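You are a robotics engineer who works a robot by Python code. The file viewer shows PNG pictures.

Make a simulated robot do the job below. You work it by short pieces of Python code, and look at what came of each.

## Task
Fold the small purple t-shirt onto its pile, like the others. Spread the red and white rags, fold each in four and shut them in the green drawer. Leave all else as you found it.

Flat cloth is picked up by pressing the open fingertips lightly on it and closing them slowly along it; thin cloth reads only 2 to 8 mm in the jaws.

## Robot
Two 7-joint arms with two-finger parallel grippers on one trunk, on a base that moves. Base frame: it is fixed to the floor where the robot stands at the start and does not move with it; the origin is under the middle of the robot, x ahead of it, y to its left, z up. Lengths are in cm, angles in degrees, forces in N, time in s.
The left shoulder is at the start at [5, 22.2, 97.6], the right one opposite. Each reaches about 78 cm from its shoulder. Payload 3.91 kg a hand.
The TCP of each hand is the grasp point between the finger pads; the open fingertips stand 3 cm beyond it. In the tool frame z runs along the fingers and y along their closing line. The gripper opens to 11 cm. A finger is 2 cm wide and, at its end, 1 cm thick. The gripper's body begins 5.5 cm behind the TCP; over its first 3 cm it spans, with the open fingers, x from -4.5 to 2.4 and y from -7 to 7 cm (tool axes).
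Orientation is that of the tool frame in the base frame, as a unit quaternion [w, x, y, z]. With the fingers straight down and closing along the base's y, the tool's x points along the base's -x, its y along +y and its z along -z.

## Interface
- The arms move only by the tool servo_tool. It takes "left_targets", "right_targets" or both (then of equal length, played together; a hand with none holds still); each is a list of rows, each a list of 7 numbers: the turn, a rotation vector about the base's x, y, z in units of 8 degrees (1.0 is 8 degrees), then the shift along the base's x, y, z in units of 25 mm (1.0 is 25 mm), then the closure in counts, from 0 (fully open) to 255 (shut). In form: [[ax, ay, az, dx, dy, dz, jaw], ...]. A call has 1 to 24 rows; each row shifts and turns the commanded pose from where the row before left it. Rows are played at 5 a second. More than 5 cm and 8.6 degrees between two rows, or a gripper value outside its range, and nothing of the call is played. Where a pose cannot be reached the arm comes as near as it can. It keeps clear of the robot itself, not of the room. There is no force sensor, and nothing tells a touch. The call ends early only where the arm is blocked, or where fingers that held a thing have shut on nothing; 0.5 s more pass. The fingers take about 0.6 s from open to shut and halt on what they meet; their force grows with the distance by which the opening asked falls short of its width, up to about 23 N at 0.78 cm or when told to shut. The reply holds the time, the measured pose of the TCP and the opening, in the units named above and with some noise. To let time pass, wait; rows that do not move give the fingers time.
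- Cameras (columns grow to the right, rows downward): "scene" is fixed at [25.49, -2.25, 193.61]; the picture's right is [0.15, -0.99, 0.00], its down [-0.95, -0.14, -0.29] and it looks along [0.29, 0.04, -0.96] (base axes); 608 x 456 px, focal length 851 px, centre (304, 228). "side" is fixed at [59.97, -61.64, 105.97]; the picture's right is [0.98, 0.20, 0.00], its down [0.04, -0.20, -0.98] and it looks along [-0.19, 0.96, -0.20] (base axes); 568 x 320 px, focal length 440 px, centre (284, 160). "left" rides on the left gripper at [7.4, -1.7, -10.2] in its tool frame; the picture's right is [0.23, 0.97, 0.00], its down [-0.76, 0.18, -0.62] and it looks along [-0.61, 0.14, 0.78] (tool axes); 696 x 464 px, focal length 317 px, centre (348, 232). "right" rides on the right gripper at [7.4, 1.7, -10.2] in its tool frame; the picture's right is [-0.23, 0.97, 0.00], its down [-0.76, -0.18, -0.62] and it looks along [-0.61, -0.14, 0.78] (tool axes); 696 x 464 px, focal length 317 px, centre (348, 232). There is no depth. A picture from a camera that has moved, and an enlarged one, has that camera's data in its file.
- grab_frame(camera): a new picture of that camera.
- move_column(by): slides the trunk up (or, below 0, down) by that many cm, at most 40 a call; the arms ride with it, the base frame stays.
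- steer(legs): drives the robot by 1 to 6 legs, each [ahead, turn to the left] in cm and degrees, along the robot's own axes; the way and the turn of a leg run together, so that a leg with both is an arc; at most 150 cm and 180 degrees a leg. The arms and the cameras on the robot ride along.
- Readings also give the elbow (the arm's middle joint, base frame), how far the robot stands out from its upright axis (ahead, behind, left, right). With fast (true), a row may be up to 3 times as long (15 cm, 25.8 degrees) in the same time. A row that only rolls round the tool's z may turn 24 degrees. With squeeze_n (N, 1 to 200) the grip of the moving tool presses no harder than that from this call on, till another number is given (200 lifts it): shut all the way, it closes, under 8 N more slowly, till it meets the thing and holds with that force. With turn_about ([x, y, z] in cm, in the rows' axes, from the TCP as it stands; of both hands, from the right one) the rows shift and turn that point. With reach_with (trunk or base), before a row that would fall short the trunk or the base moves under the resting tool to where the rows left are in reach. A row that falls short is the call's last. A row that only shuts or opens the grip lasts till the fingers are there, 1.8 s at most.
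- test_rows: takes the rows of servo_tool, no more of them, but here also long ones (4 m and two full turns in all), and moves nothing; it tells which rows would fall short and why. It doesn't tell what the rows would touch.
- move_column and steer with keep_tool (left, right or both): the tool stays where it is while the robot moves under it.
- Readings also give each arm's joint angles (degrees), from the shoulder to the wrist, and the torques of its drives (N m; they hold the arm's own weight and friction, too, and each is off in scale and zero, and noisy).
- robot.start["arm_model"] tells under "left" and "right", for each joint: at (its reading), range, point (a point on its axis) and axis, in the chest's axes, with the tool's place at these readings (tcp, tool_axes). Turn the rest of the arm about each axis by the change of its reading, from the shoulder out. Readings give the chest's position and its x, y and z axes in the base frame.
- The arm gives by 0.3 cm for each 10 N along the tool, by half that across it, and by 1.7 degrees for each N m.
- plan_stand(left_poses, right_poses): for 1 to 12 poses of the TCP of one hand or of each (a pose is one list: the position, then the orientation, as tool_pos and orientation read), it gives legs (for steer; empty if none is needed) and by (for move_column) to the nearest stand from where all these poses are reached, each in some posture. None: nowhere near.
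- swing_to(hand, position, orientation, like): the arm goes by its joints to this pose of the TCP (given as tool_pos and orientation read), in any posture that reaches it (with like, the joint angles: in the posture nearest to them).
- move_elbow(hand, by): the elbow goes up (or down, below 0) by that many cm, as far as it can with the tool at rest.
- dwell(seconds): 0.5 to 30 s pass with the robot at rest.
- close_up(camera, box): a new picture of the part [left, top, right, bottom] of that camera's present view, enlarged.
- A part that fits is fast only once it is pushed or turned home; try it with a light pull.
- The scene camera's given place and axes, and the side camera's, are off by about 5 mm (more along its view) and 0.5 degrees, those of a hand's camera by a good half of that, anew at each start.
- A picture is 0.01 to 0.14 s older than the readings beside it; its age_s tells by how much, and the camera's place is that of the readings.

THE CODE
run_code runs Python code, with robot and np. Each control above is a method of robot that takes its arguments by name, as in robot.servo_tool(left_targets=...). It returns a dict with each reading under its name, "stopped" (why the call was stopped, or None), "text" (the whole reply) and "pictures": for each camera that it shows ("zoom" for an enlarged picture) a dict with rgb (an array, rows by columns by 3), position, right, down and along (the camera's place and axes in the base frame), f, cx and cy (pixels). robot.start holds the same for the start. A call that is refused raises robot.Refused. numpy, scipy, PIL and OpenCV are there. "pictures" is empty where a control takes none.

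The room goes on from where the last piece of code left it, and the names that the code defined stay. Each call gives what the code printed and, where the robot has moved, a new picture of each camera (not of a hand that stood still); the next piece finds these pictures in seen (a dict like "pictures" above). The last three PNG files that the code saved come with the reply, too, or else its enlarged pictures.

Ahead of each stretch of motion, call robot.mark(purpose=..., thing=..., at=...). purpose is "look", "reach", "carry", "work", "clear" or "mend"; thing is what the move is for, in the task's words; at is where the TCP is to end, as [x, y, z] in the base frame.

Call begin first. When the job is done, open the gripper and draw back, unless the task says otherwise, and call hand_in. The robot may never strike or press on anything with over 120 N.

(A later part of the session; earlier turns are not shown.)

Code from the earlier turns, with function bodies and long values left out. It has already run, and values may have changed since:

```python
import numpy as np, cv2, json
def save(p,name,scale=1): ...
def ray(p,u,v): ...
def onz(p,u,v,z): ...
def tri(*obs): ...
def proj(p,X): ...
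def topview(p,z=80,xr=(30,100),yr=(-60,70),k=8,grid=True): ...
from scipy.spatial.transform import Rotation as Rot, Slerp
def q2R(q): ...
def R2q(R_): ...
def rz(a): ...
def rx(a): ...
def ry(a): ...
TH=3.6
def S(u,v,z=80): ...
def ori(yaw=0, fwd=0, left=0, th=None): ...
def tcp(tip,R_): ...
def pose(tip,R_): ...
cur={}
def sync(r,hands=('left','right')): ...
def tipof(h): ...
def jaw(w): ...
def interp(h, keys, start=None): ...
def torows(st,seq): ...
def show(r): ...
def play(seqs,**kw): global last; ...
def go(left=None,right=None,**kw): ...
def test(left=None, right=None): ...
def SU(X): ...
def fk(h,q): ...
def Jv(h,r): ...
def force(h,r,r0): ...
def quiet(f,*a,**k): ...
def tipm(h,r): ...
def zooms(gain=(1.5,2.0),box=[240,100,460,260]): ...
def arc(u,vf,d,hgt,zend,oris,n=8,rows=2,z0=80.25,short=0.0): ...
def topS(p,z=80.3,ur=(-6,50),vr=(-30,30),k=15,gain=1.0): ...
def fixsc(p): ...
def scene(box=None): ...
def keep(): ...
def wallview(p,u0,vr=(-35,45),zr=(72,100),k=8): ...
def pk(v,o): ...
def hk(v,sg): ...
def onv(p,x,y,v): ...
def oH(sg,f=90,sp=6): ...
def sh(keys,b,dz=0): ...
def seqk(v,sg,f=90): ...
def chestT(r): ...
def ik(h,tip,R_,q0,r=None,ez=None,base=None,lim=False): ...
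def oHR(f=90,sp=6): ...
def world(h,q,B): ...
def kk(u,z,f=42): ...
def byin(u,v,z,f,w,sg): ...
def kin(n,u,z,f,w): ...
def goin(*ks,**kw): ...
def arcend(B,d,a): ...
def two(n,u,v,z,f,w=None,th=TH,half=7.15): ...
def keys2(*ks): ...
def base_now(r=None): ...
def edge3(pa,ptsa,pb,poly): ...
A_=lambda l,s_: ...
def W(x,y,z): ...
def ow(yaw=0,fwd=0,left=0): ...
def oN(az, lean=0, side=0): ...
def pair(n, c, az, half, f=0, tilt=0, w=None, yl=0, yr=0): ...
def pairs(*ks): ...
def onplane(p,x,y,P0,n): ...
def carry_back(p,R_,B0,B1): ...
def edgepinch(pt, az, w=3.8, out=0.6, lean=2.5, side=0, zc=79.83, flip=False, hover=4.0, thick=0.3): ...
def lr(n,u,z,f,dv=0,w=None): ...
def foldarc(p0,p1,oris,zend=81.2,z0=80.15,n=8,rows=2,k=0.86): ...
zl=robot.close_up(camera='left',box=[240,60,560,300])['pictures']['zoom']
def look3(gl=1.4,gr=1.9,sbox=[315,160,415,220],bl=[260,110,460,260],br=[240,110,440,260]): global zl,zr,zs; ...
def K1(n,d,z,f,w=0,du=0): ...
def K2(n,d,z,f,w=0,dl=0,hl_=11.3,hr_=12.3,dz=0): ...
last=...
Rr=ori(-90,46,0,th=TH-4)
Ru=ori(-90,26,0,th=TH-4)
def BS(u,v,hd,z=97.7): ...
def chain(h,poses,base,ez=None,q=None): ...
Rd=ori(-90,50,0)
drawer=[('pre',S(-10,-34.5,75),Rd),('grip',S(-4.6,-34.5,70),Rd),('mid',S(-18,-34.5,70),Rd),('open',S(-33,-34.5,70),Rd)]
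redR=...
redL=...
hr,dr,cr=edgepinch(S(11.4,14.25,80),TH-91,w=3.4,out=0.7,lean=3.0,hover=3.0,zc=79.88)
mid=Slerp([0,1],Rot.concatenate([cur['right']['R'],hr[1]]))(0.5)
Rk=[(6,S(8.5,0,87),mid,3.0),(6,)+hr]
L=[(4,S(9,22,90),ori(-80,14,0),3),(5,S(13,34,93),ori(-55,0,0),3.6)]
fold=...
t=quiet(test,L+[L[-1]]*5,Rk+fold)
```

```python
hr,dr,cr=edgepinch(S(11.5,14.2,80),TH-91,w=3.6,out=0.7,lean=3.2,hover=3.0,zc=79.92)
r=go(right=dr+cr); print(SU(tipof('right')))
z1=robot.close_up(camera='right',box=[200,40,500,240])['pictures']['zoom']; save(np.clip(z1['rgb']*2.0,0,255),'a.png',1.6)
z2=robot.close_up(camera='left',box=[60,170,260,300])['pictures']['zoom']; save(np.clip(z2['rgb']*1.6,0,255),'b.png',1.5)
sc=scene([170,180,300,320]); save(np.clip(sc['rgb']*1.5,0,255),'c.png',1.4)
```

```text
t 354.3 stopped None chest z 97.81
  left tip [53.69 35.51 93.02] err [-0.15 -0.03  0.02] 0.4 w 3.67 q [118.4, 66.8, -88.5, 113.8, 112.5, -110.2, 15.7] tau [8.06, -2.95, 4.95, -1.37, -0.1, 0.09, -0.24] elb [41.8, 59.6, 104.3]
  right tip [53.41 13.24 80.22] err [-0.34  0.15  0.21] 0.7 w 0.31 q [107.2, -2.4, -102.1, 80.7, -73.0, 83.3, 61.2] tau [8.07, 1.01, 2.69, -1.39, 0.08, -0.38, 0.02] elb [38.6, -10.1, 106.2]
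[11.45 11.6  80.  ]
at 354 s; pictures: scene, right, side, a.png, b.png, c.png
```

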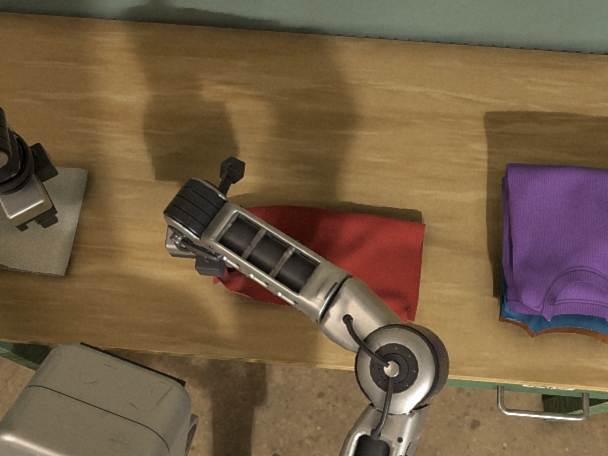

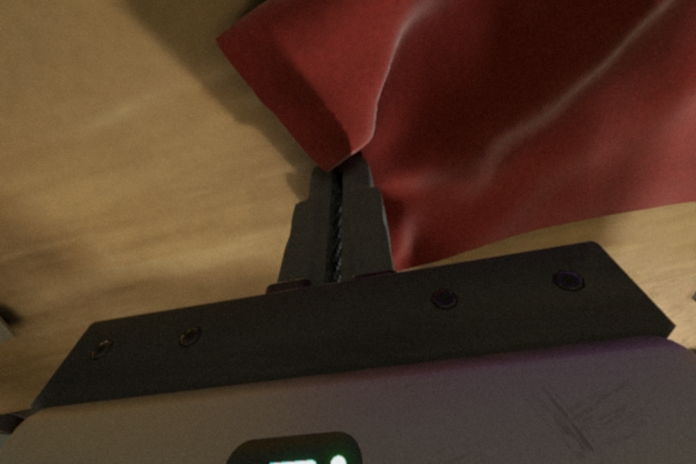

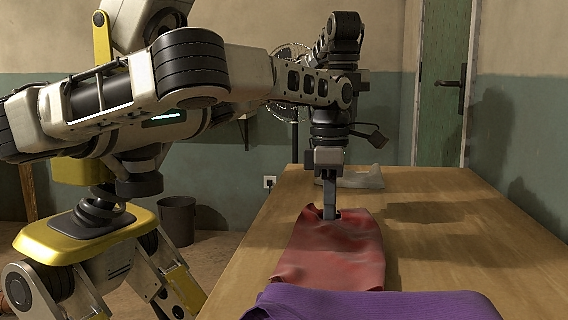

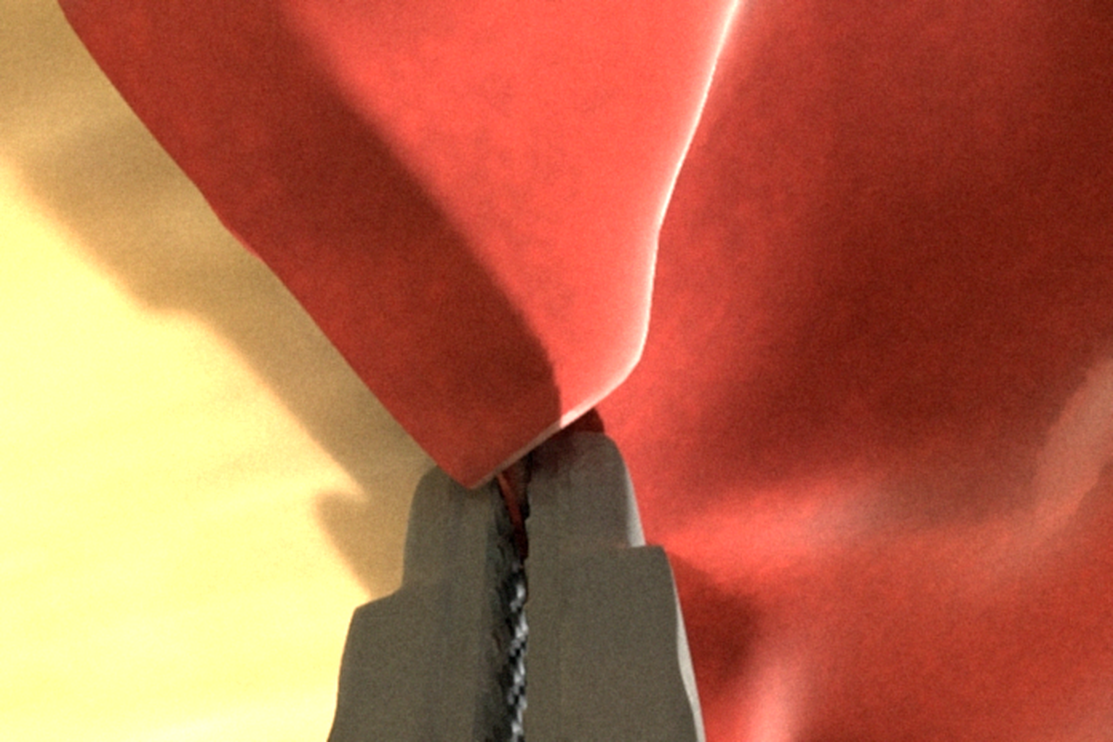

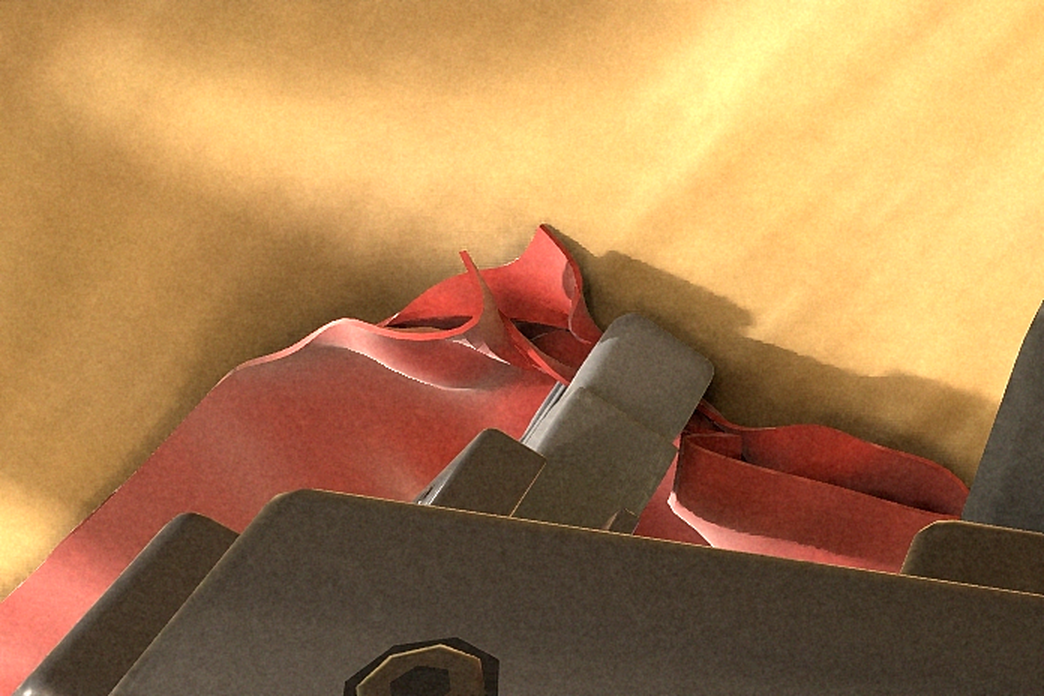

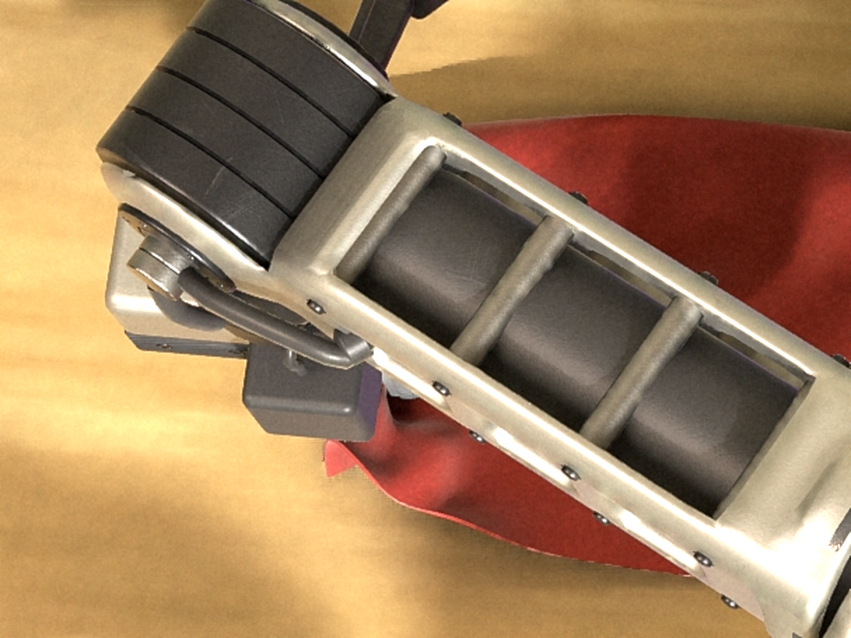

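```python
A3=TH-2
Rk=[(2,S(11.4,12.2,82.5),ori(180,0,0,th=A3),0),(3,S(11.5,14.0,86.5),ori(180,0,12,th=A3),0),(3,S(11.6,15.0,90.3),ori(180,0,24,th=A3),0)]
robot.mark(purpose='work',thing='red rag',at=tcp(S(11,-4,84),ori(180,0,44)).tolist())
t=quiet(test,None,Rk); print(t['text'][:300])
if 'every row' in t['text']:
    r=go(right=Rk)
    z1=robot.close_up(camera='right',box=[150,0,696,364])['pictures']['zoom']; save(np.clip(z1['rgb']*2.0,0,255),'a.png',1.6)
    z2=robot.close_up(camera='side',box=[250,140,440,300])['pictures']['zoom']; save(np.clip(z2['rgb']*1.6,0,255),'b.png',1.8)
    sc=scene([170,120,450,340]); save(topS(sc,80.3,(0,30),(-20,20),24,1.3),'c.png')
```

```text
every row is in reach
t 356.4 stopped None chest z 97.8
  left tip [53.73 35.53 93.  ] err [-0.11 -0.01  0.  ] 0.4 w 3.67 q [118.5, 66.8, -88.5, 113.8, 112.5, -110.2, 15.7] tau [8.03, -2.84, 5.07, -1.83, -0.2, 0.14, -0.19] elb [41.8, 59.6, 104.3]
  right tip [53.31 16.69 90.24] err [-0.35  0.19 -0.06] 0.5 w 0.29 q [105.9, 8.8, -86.6, 82.8, -62.6, 77.0, 57.2] tau [10.22, 1.23, 4.65, -2.16, 0.23, -0.46, 0.01] elb [37.1, -15.7, 106.0]
at 357 s; pictures: scene, right, side, a.png, b.png, c.png
```

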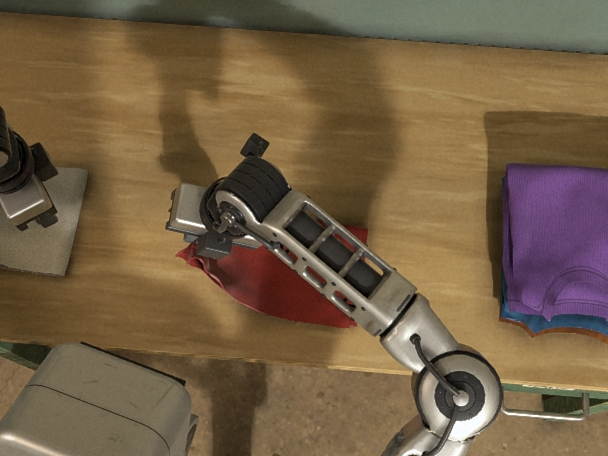

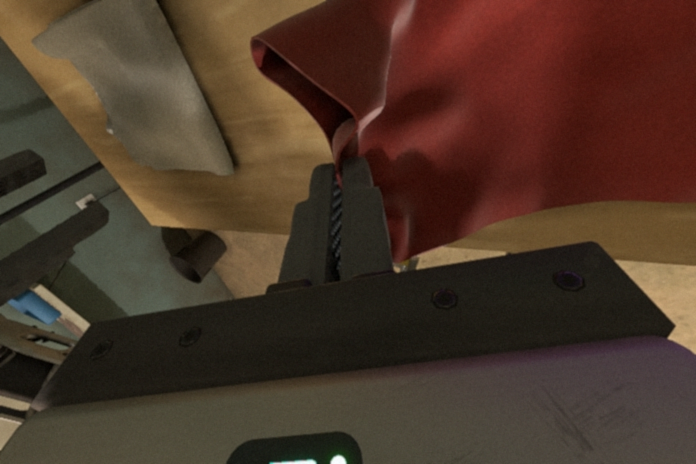

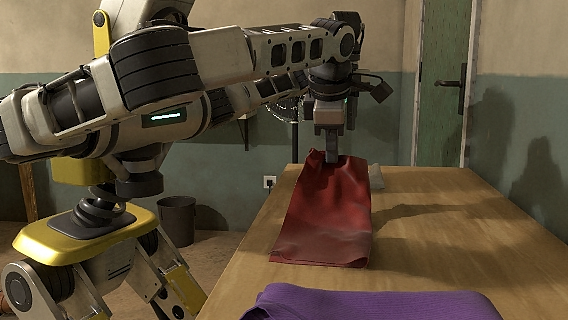

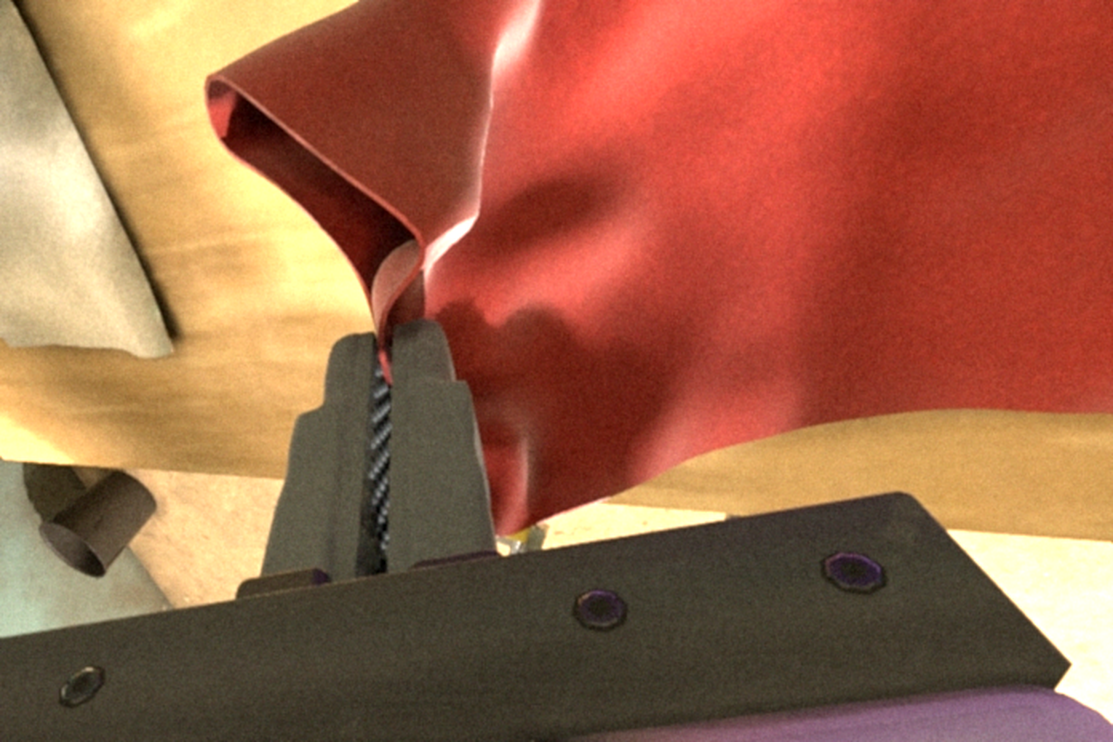

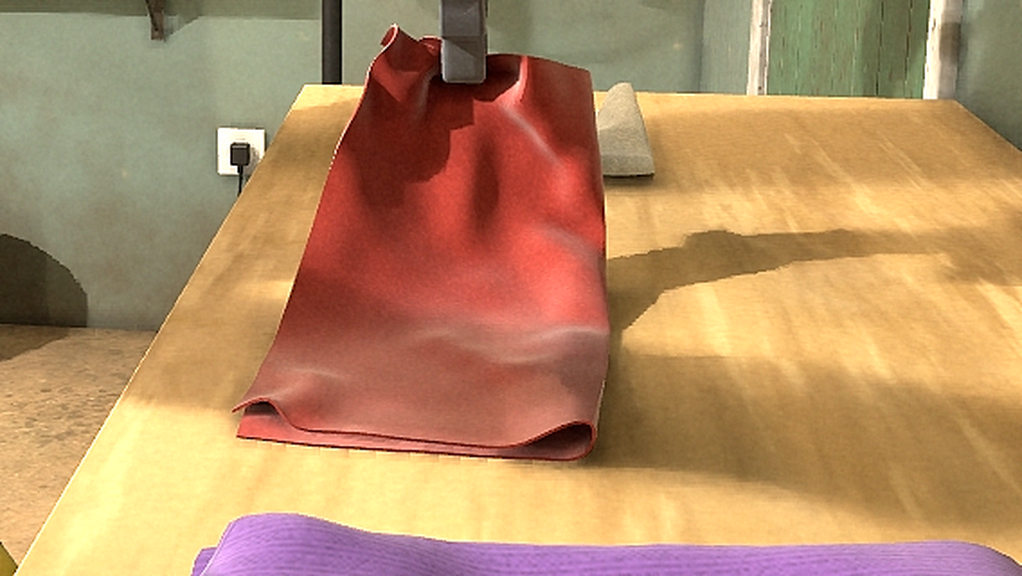

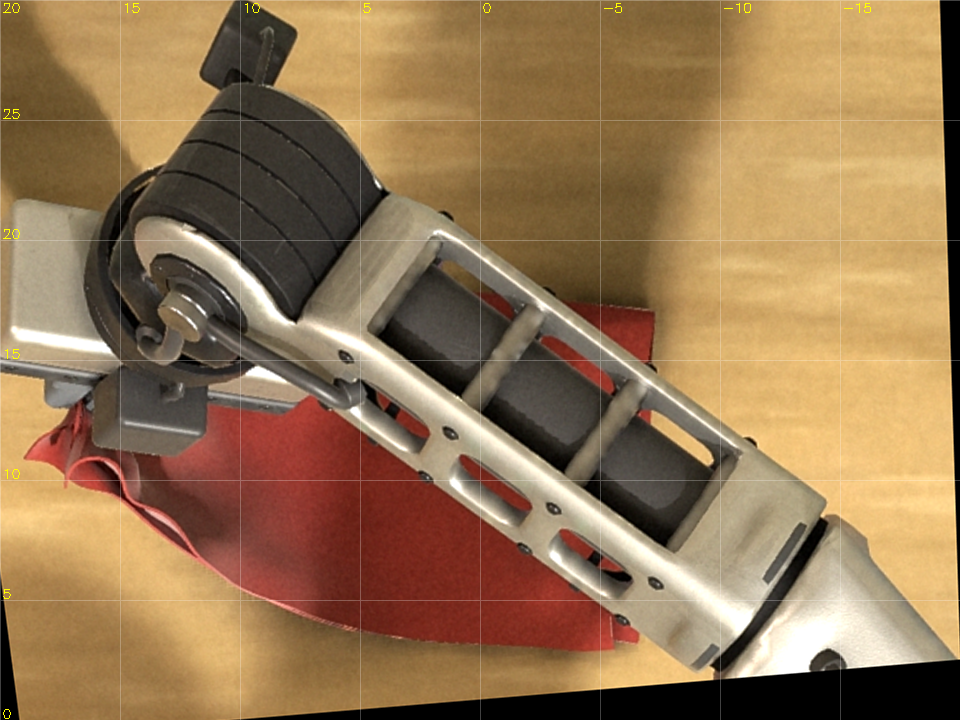

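```python
A3=TH-3; E3=S(9.35,-6.9,0); m3=rz(A3).apply([0,1,0])
def K3(n,d,z,f,w=0,du=0): return (n,E3+m3*d+rz(A3).apply([du,0,0])+W(0,0,z),ori(180,0,f,th=A3),w)
Rk=[K3(3,17.5,90.7,31,du=0.3),K3(2,14,90.7,38),K3(3,9,87.3,44),K3(3,5,84.8,45)]
t=quiet(test,None,Rk+[K3(1,3,84.2,45),K3(1,-1,84.6,44)]); print(t['text'][:300])
if 'every row' in t['text']:
    r=go(right=Rk)
    z1=robot.close_up(camera='right',box=[150,0,600,300])['pictures']['zoom']; save(np.clip(z1['rgb']*2.0,0,255),'a.png',1.6)
    z2=robot.close_up(camera='side',box=[250,190,410,280])['pictures']['zoom']; save(np.clip(z2['rgb']*1.6,0,255),'b.png',1.8)
    sc=scene([170,120,450,340]); save(topS(sc,80.8,(0,24),(-16,14),30,1.3),'c.png')
```

```text
every row is in reach
t 359.1 stopped None chest z 97.81
  left tip [53.73 35.52 93.  ] err [-0.11 -0.02  0.  ] 0.4 w 3.67 q [118.4, 66.8, -88.5, 113.8, 112.5, -110.2, 15.7] tau [7.94, -3.35, 5.11, -1.34, -0.17, 0.08, -0.11] elb [41.8, 59.6, 104.3]
  right tip [52.42 -0.4  84.71] err [-0.32  0.11 -0.08] 0.7 w 0.29 q [85.4, 42.8, -78.9, 92.7, -55.2, 73.6, 30.0] tau [10.21, -0.17, 4.61, -0.17, 0.72, -0.35, -0.01] elb [27.3, -29.8, 96.3]
at 359 s; pictures: scene, right, side, a.png, b.png, c.png
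```

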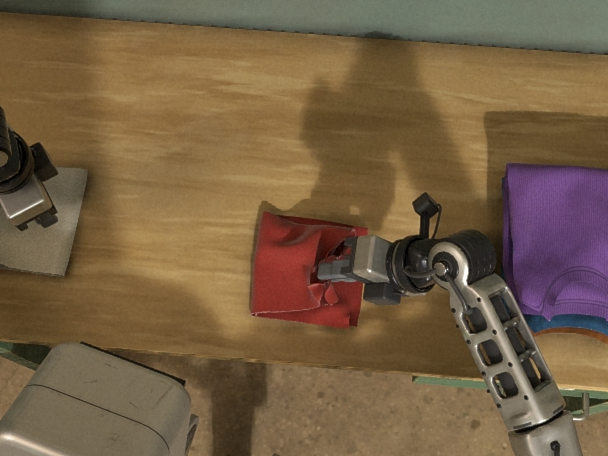

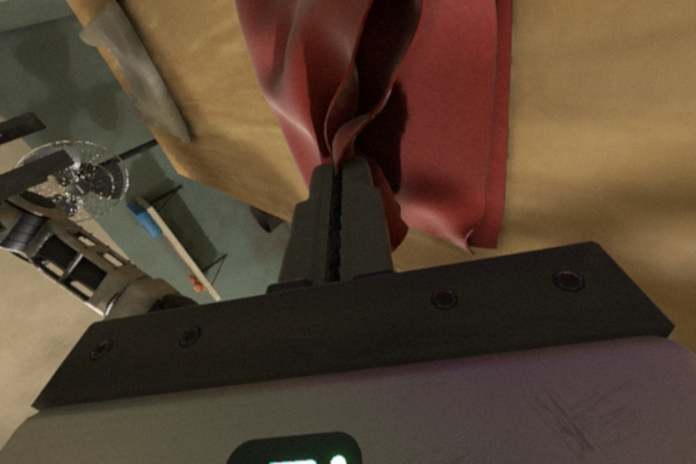

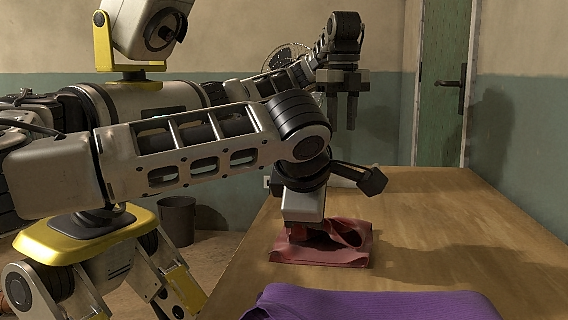

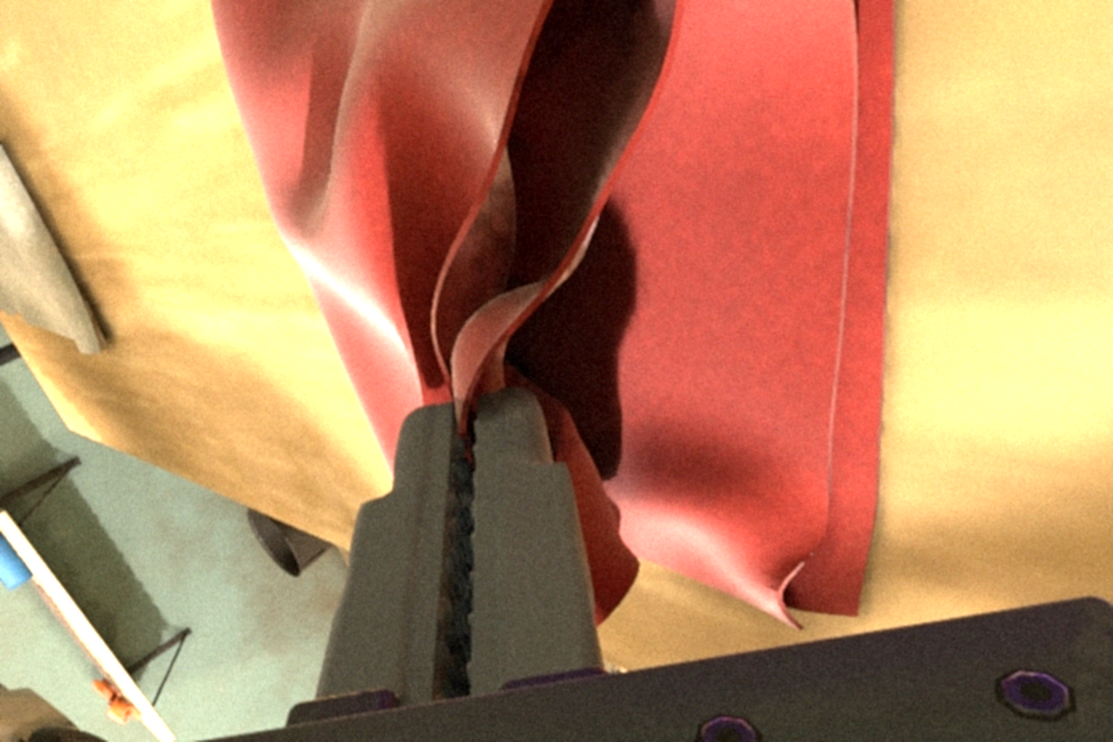

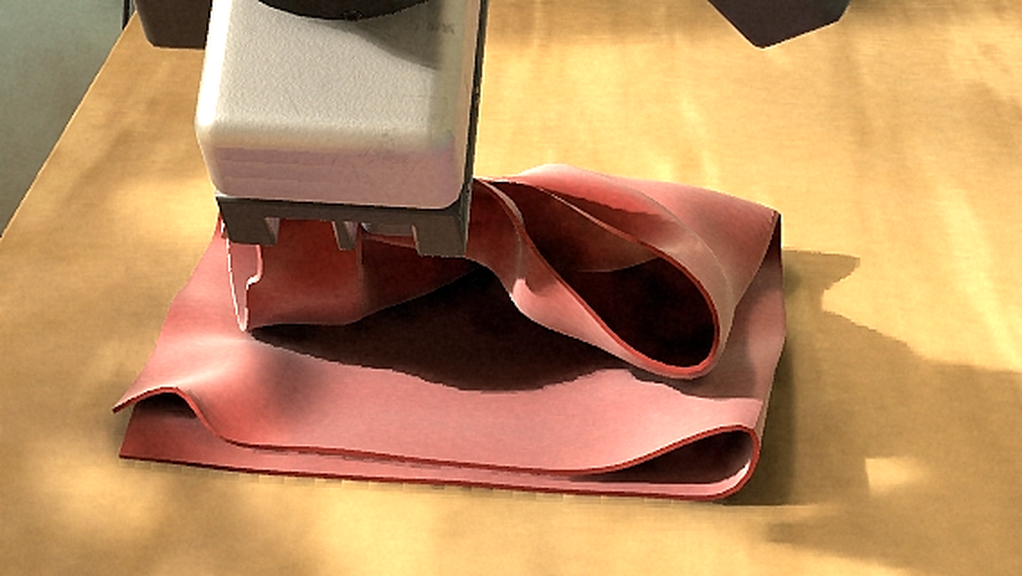

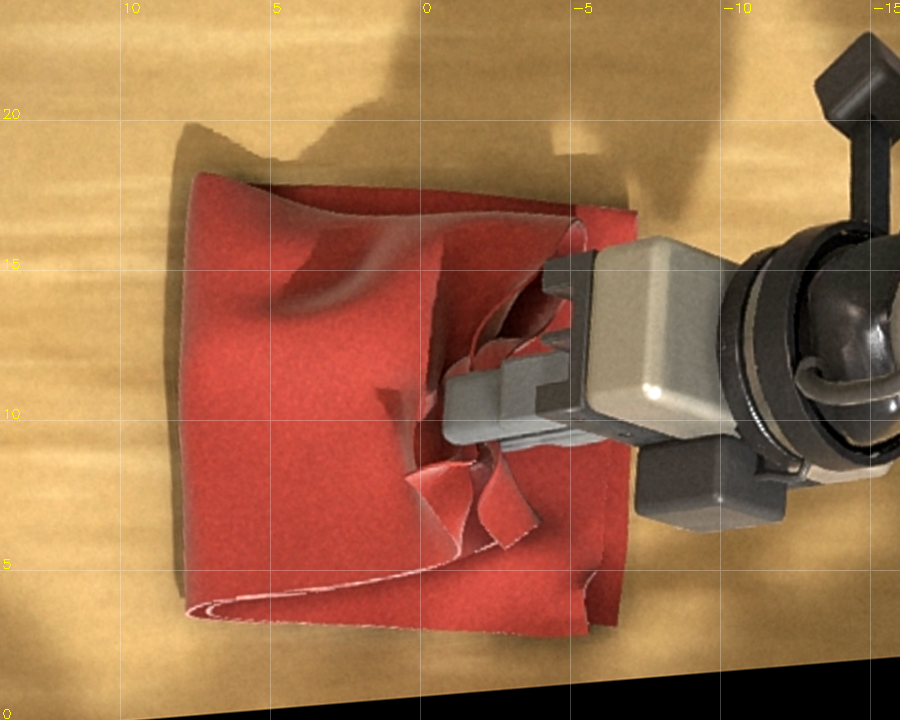

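```python
Rk=[K3(2,3.7,84.4,45),K3(3,3.7,84.4,45,2.6),K3(1,3.7,84.4,45,2.6)]
r=go(right=Rk)
def lookR():
    global z1,z2,sc
    z1=robot.close_up(camera='right',box=[150,0,600,300])['pictures']['zoom']; save(np.clip(z1['rgb']*2.0,0,255),'a.png',1.4)
    z2=robot.close_up(camera='side',box=[250,190,410,280])['pictures']['zoom']; save(np.clip(z2['rgb']*1.6,0,255),'b.png',1.8)
    sc=scene([220,180,420,340]); save(topS(sc,80.8,(0,24),(-16,14),30,1.3),'c.png')
lookR()
```

```text
t 360.9 stopped None chest z 97.81
  left tip [53.73 35.52 93.  ] err [-0.11 -0.02  0.  ] 0.4 w 3.67 q [118.4, 66.8, -88.5, 113.8, 112.5, -110.2, 15.7] tau [7.78, -3.1, 4.84, -1.84, -0.1, 0.08, -0.19] elb [41.8, 59.6, 104.3]
  right tip [52.45 -1.63 84.36] err [-0.31  0.18 -0.03] 0.7 w 2.59 q [84.9, 43.8, -78.7, 91.7, -54.9, 74.7, 28.1] tau [10.02, 0.0, 4.56, -0.07, 0.8, -0.41, -0.03] elb [26.9, -30.1, 96.2]
at 361 s; pictures: scene, right, side, a.png, b.png, c.png
```

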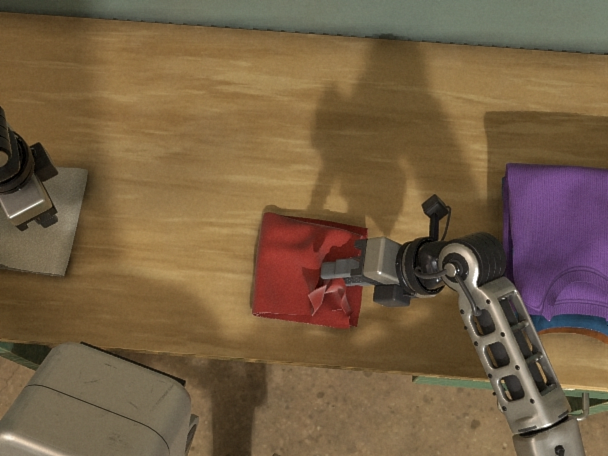

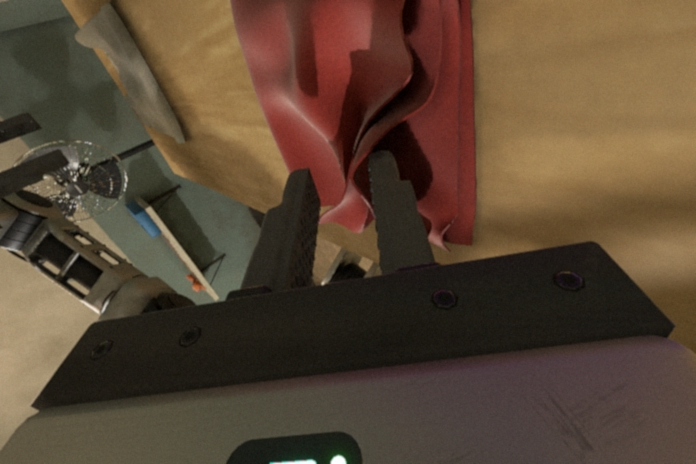

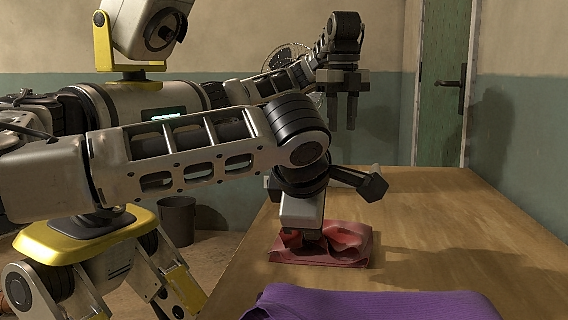

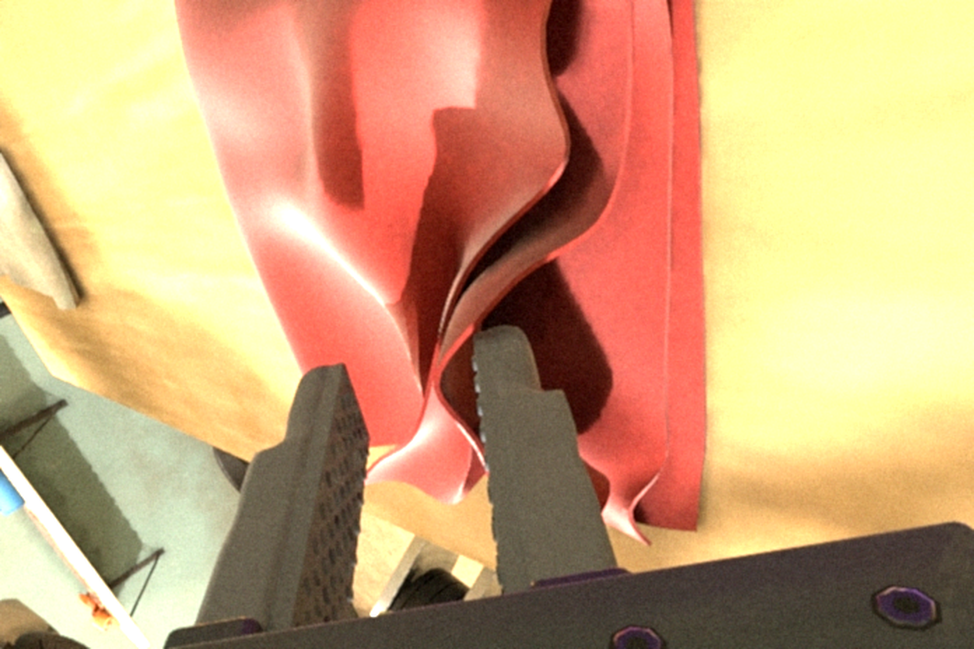

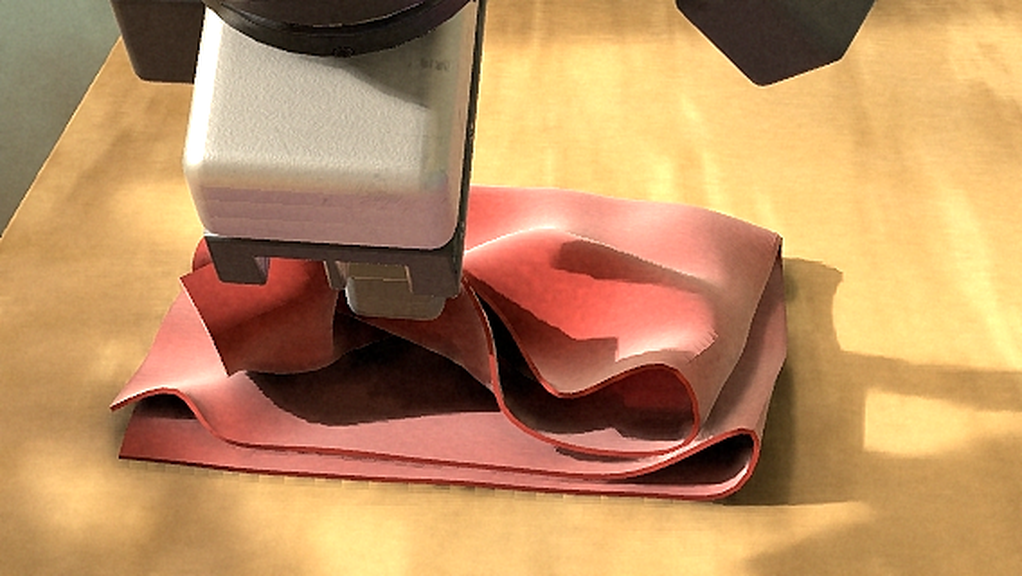

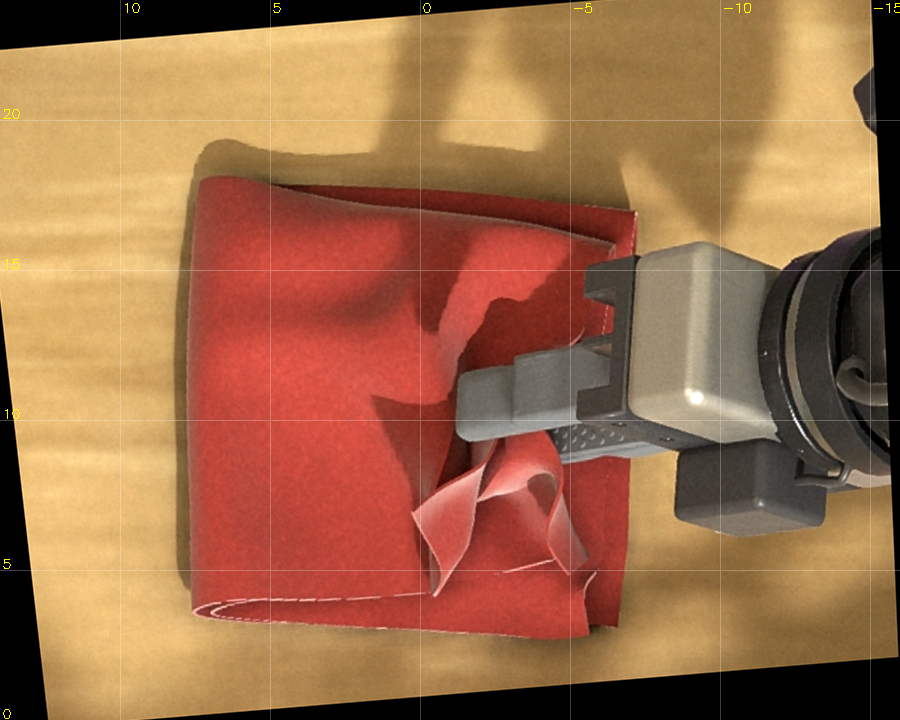

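```python
Rk=[K3(4,-0.3,83.8,42,2.6,-1.6),K3(1,-1.0,84.8,40,2.6,-1.6),K3(4,1.0,90,15,2.0,-3.0)]
robot.mark(purpose='clear',thing='red rag',at=tcp(*Rk[-1][1:3]).tolist())
t=quiet(test,None,Rk); print(t['text'][:300])
if 'every row' in t['text']:
    r=go(right=Rk); lookR()
```

```text
every row is in reach
t 363.2 stopped None chest z 97.7
  left tip [53.73 35.5  92.97] err [-0.11 -0.04 -0.03] 0.4 w 3.67 q [120.7, 66.8, -91.1, 113.7, 113.0, -109.5, 15.4] tau [7.6, -2.49, 4.99, -2.12, -0.19, 0.07, -0.17] elb [41.6, 59.6, 104.6]
  right tip [49.46 -4.42 89.91] err [-0.34  0.13 -0.09] 1.0 w 1.99 q [105.2, 39.1, -84.6, 98.4, -66.1, 91.9, 46.1] tau [9.2, -0.26, 4.3, -1.97, 0.34, -0.31, -0.03] elb [28.0, -28.4, 104.3]
at 363 s; pictures: scene, right, side, a.png, b.png, c.png
```

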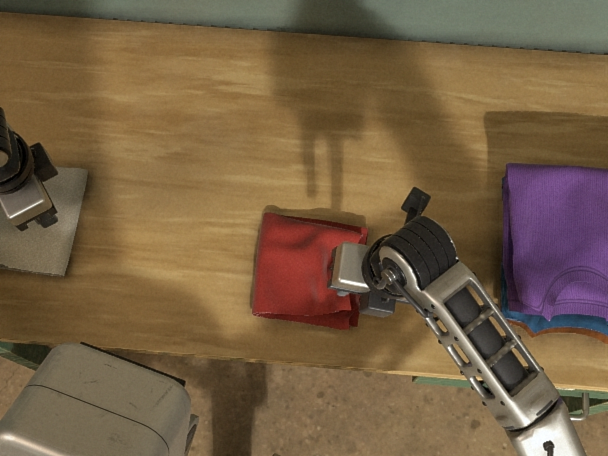

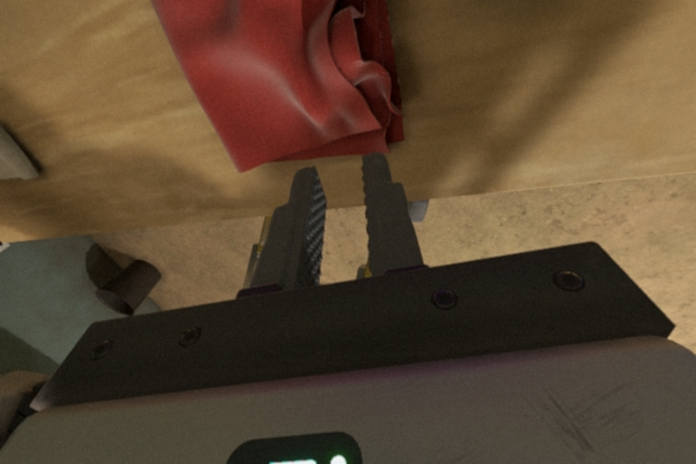

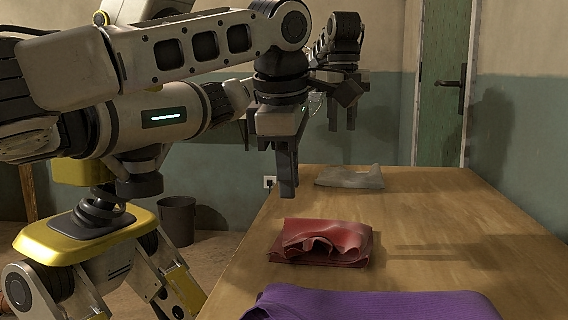

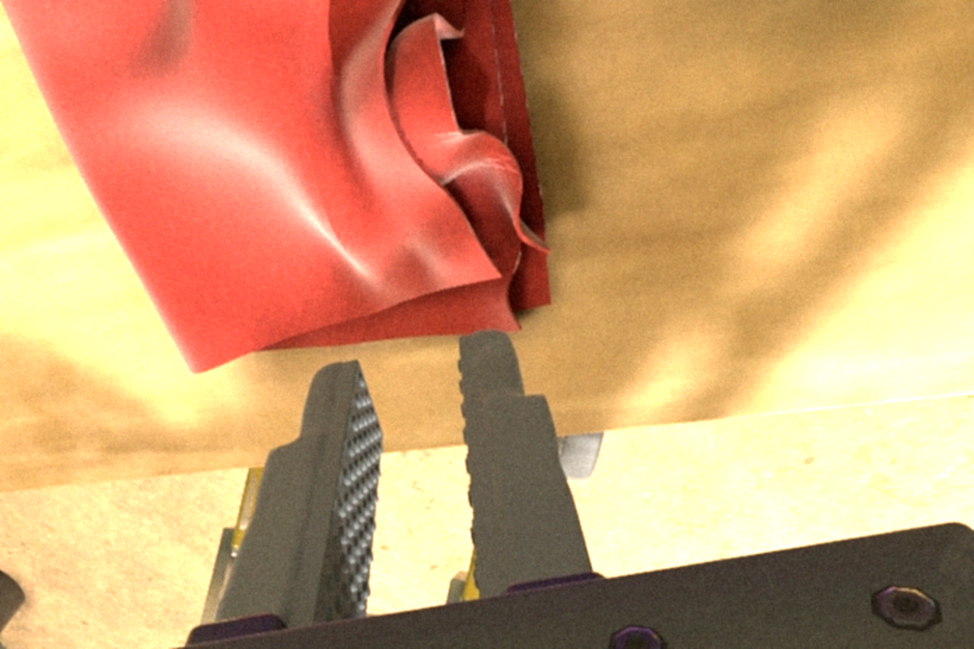

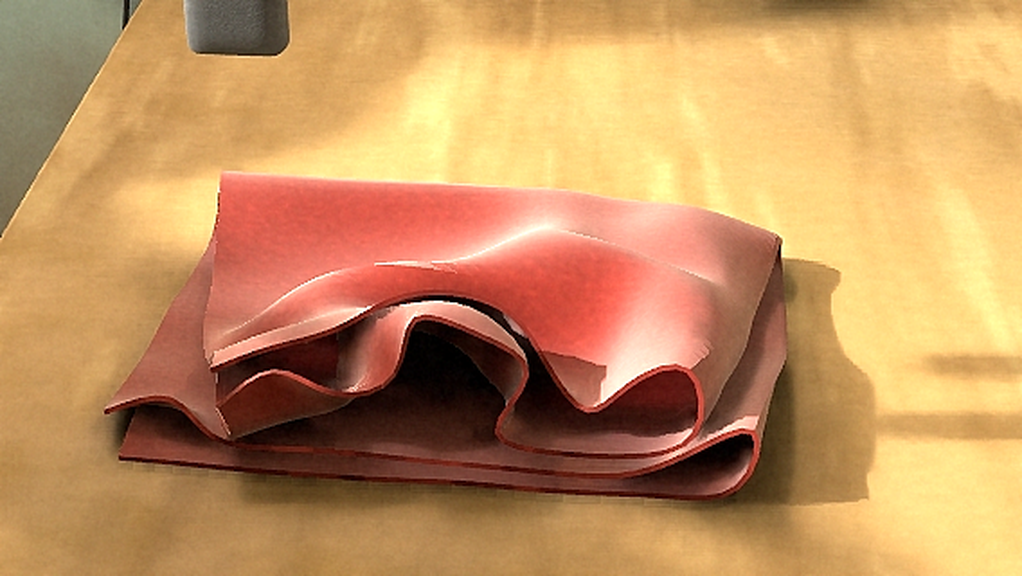

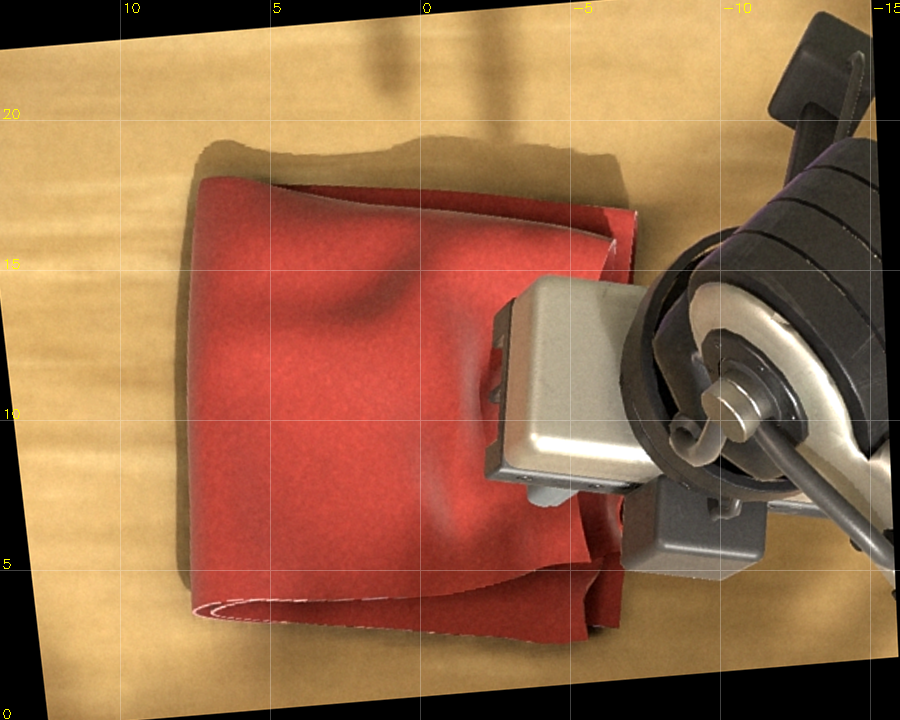

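```python
sc=scene([400,340,608,456]); save(np.clip(sc['rgb']*1.5,0,255),'a.png',1.7); print(sc['rgb'].shape)
def oD(f,yaw=90): return ori(yaw,f,0)
Rd=oD(50)
keys=[(1,S(0,-10,91),ori(135,15,0),2),(1,S(-9,-24,86),oD(35),2),(1,S(-9,-34.5,75),Rd,2),(1,S(-4.6,-34.5,70),Rd,2)]+[(1,S(u,-34.5,70),Rd,0) for u in (-14,-22,-26,-30,-34)]
t=test(None,keys)
chain('right',[(str(i),k[1],k[2]) for i,k in enumerate(keys)],base_now())
```

```text
(456, 608, 3)
every row is in reach
   right 0 [114.  53. -86. 123. -77.  92.  97.] 0.0 [-24. -31. 106.]
   right 1 [113. 107. -92. 140. -88.  73. 105.] 0.0 [-49. -29.  95.]
   right 2 [ 115.  120. -123.  121.  -87.   40.   65.] 0.0 [-53. -25.  91.]
   right 3 [ 116.  107. -137.  114.  -92.   24.   72.] 0.0 [-48. -29.  93.]
   right 4 [ 112.  129. -127.  118.  -80.   36.   48.] 0.0 [-55. -21.  90.]
   right 5 [ 110.  143. -120.  117.  -71.   48.   30.] 0.0 [-59. -15.  89.]
   right 6 [ 104.  147. -118.  115.  -62.   50.   21.] 0.0 [-61. -13.  91.]
   right 7 [  93.  147. -117.  112.  -46.   47.    5.] 0.0 [-62. -12.  96.]
   right 8 [  84.  147. -118.  107.  -32.   48.  -10.] 0.0 [-62. -12.  99.]
at 363 s; pictures: scene, side, a.png
```

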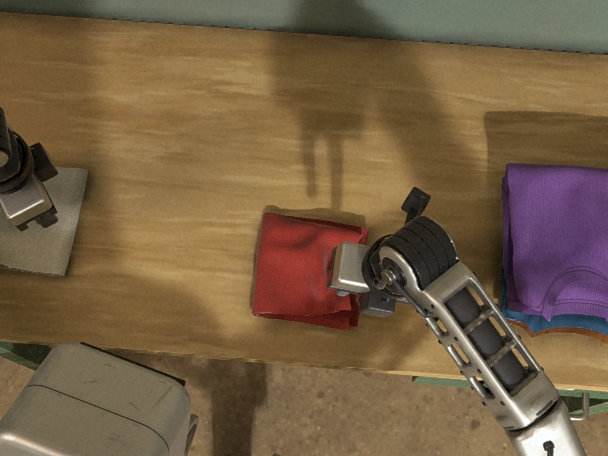

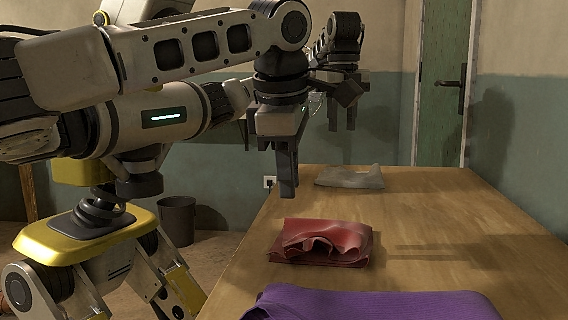

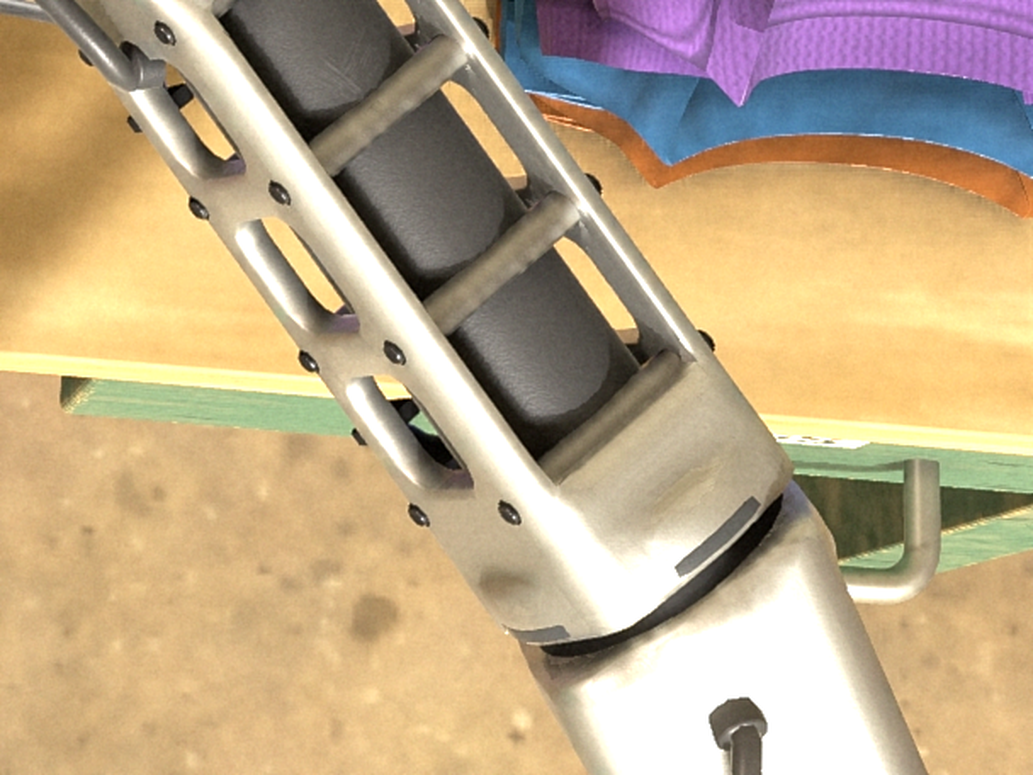

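```python
Rk=[(6,S(-2,-13,91),ori(135,15,0),2.5),(6,S(-11,-27,85),oD(36),2.5),(4,S(-10.5,-34.5,76),Rd,2.5)]
robot.mark(purpose='reach',thing='green drawer',at=tcp(S(-4.6,-34.5,70),Rd).tolist())
t=quiet(test,None,Rk); print(t['text'][:300])
if 'every row' in t['text']:
    r=go(right=Rk)
    z1=robot.grab_frame(camera='right')['pictures']['right']; save(np.clip(z1['rgb']*1.8,0,255),'a.png',1.7)
    sc=scene([400,340,608,456]); save(np.clip(sc['rgb']*1.4,0,255),'b.png',1.7)
```

```text
every row is in reach
t 367.6 stopped None chest z 97.77
  left tip [53.74 35.53 92.96] err [-0.1  -0.01 -0.04] 0.4 w 3.67 q [120.7, 66.8, -91.1, 113.8, 112.9, -109.4, 15.4] tau [7.79, -3.01, 5.13, -1.32, -0.09, 0.1, -0.16] elb [41.6, 59.6, 104.6]
  right tip [ 34.42 -34.11  75.93] err [-0.26  0.22 -0.06] 0.7 w 2.59 q [113.8, 124.2, -118.9, 122.9, -86.6, 43.0, 64.2] tau [0.63, -4.03, 4.16, 1.29, 0.23, -0.76, 0.0] elb [-9.8, -26.0, 90.7]
at 368 s; pictures: scene, right, side, a.png, b.png
```

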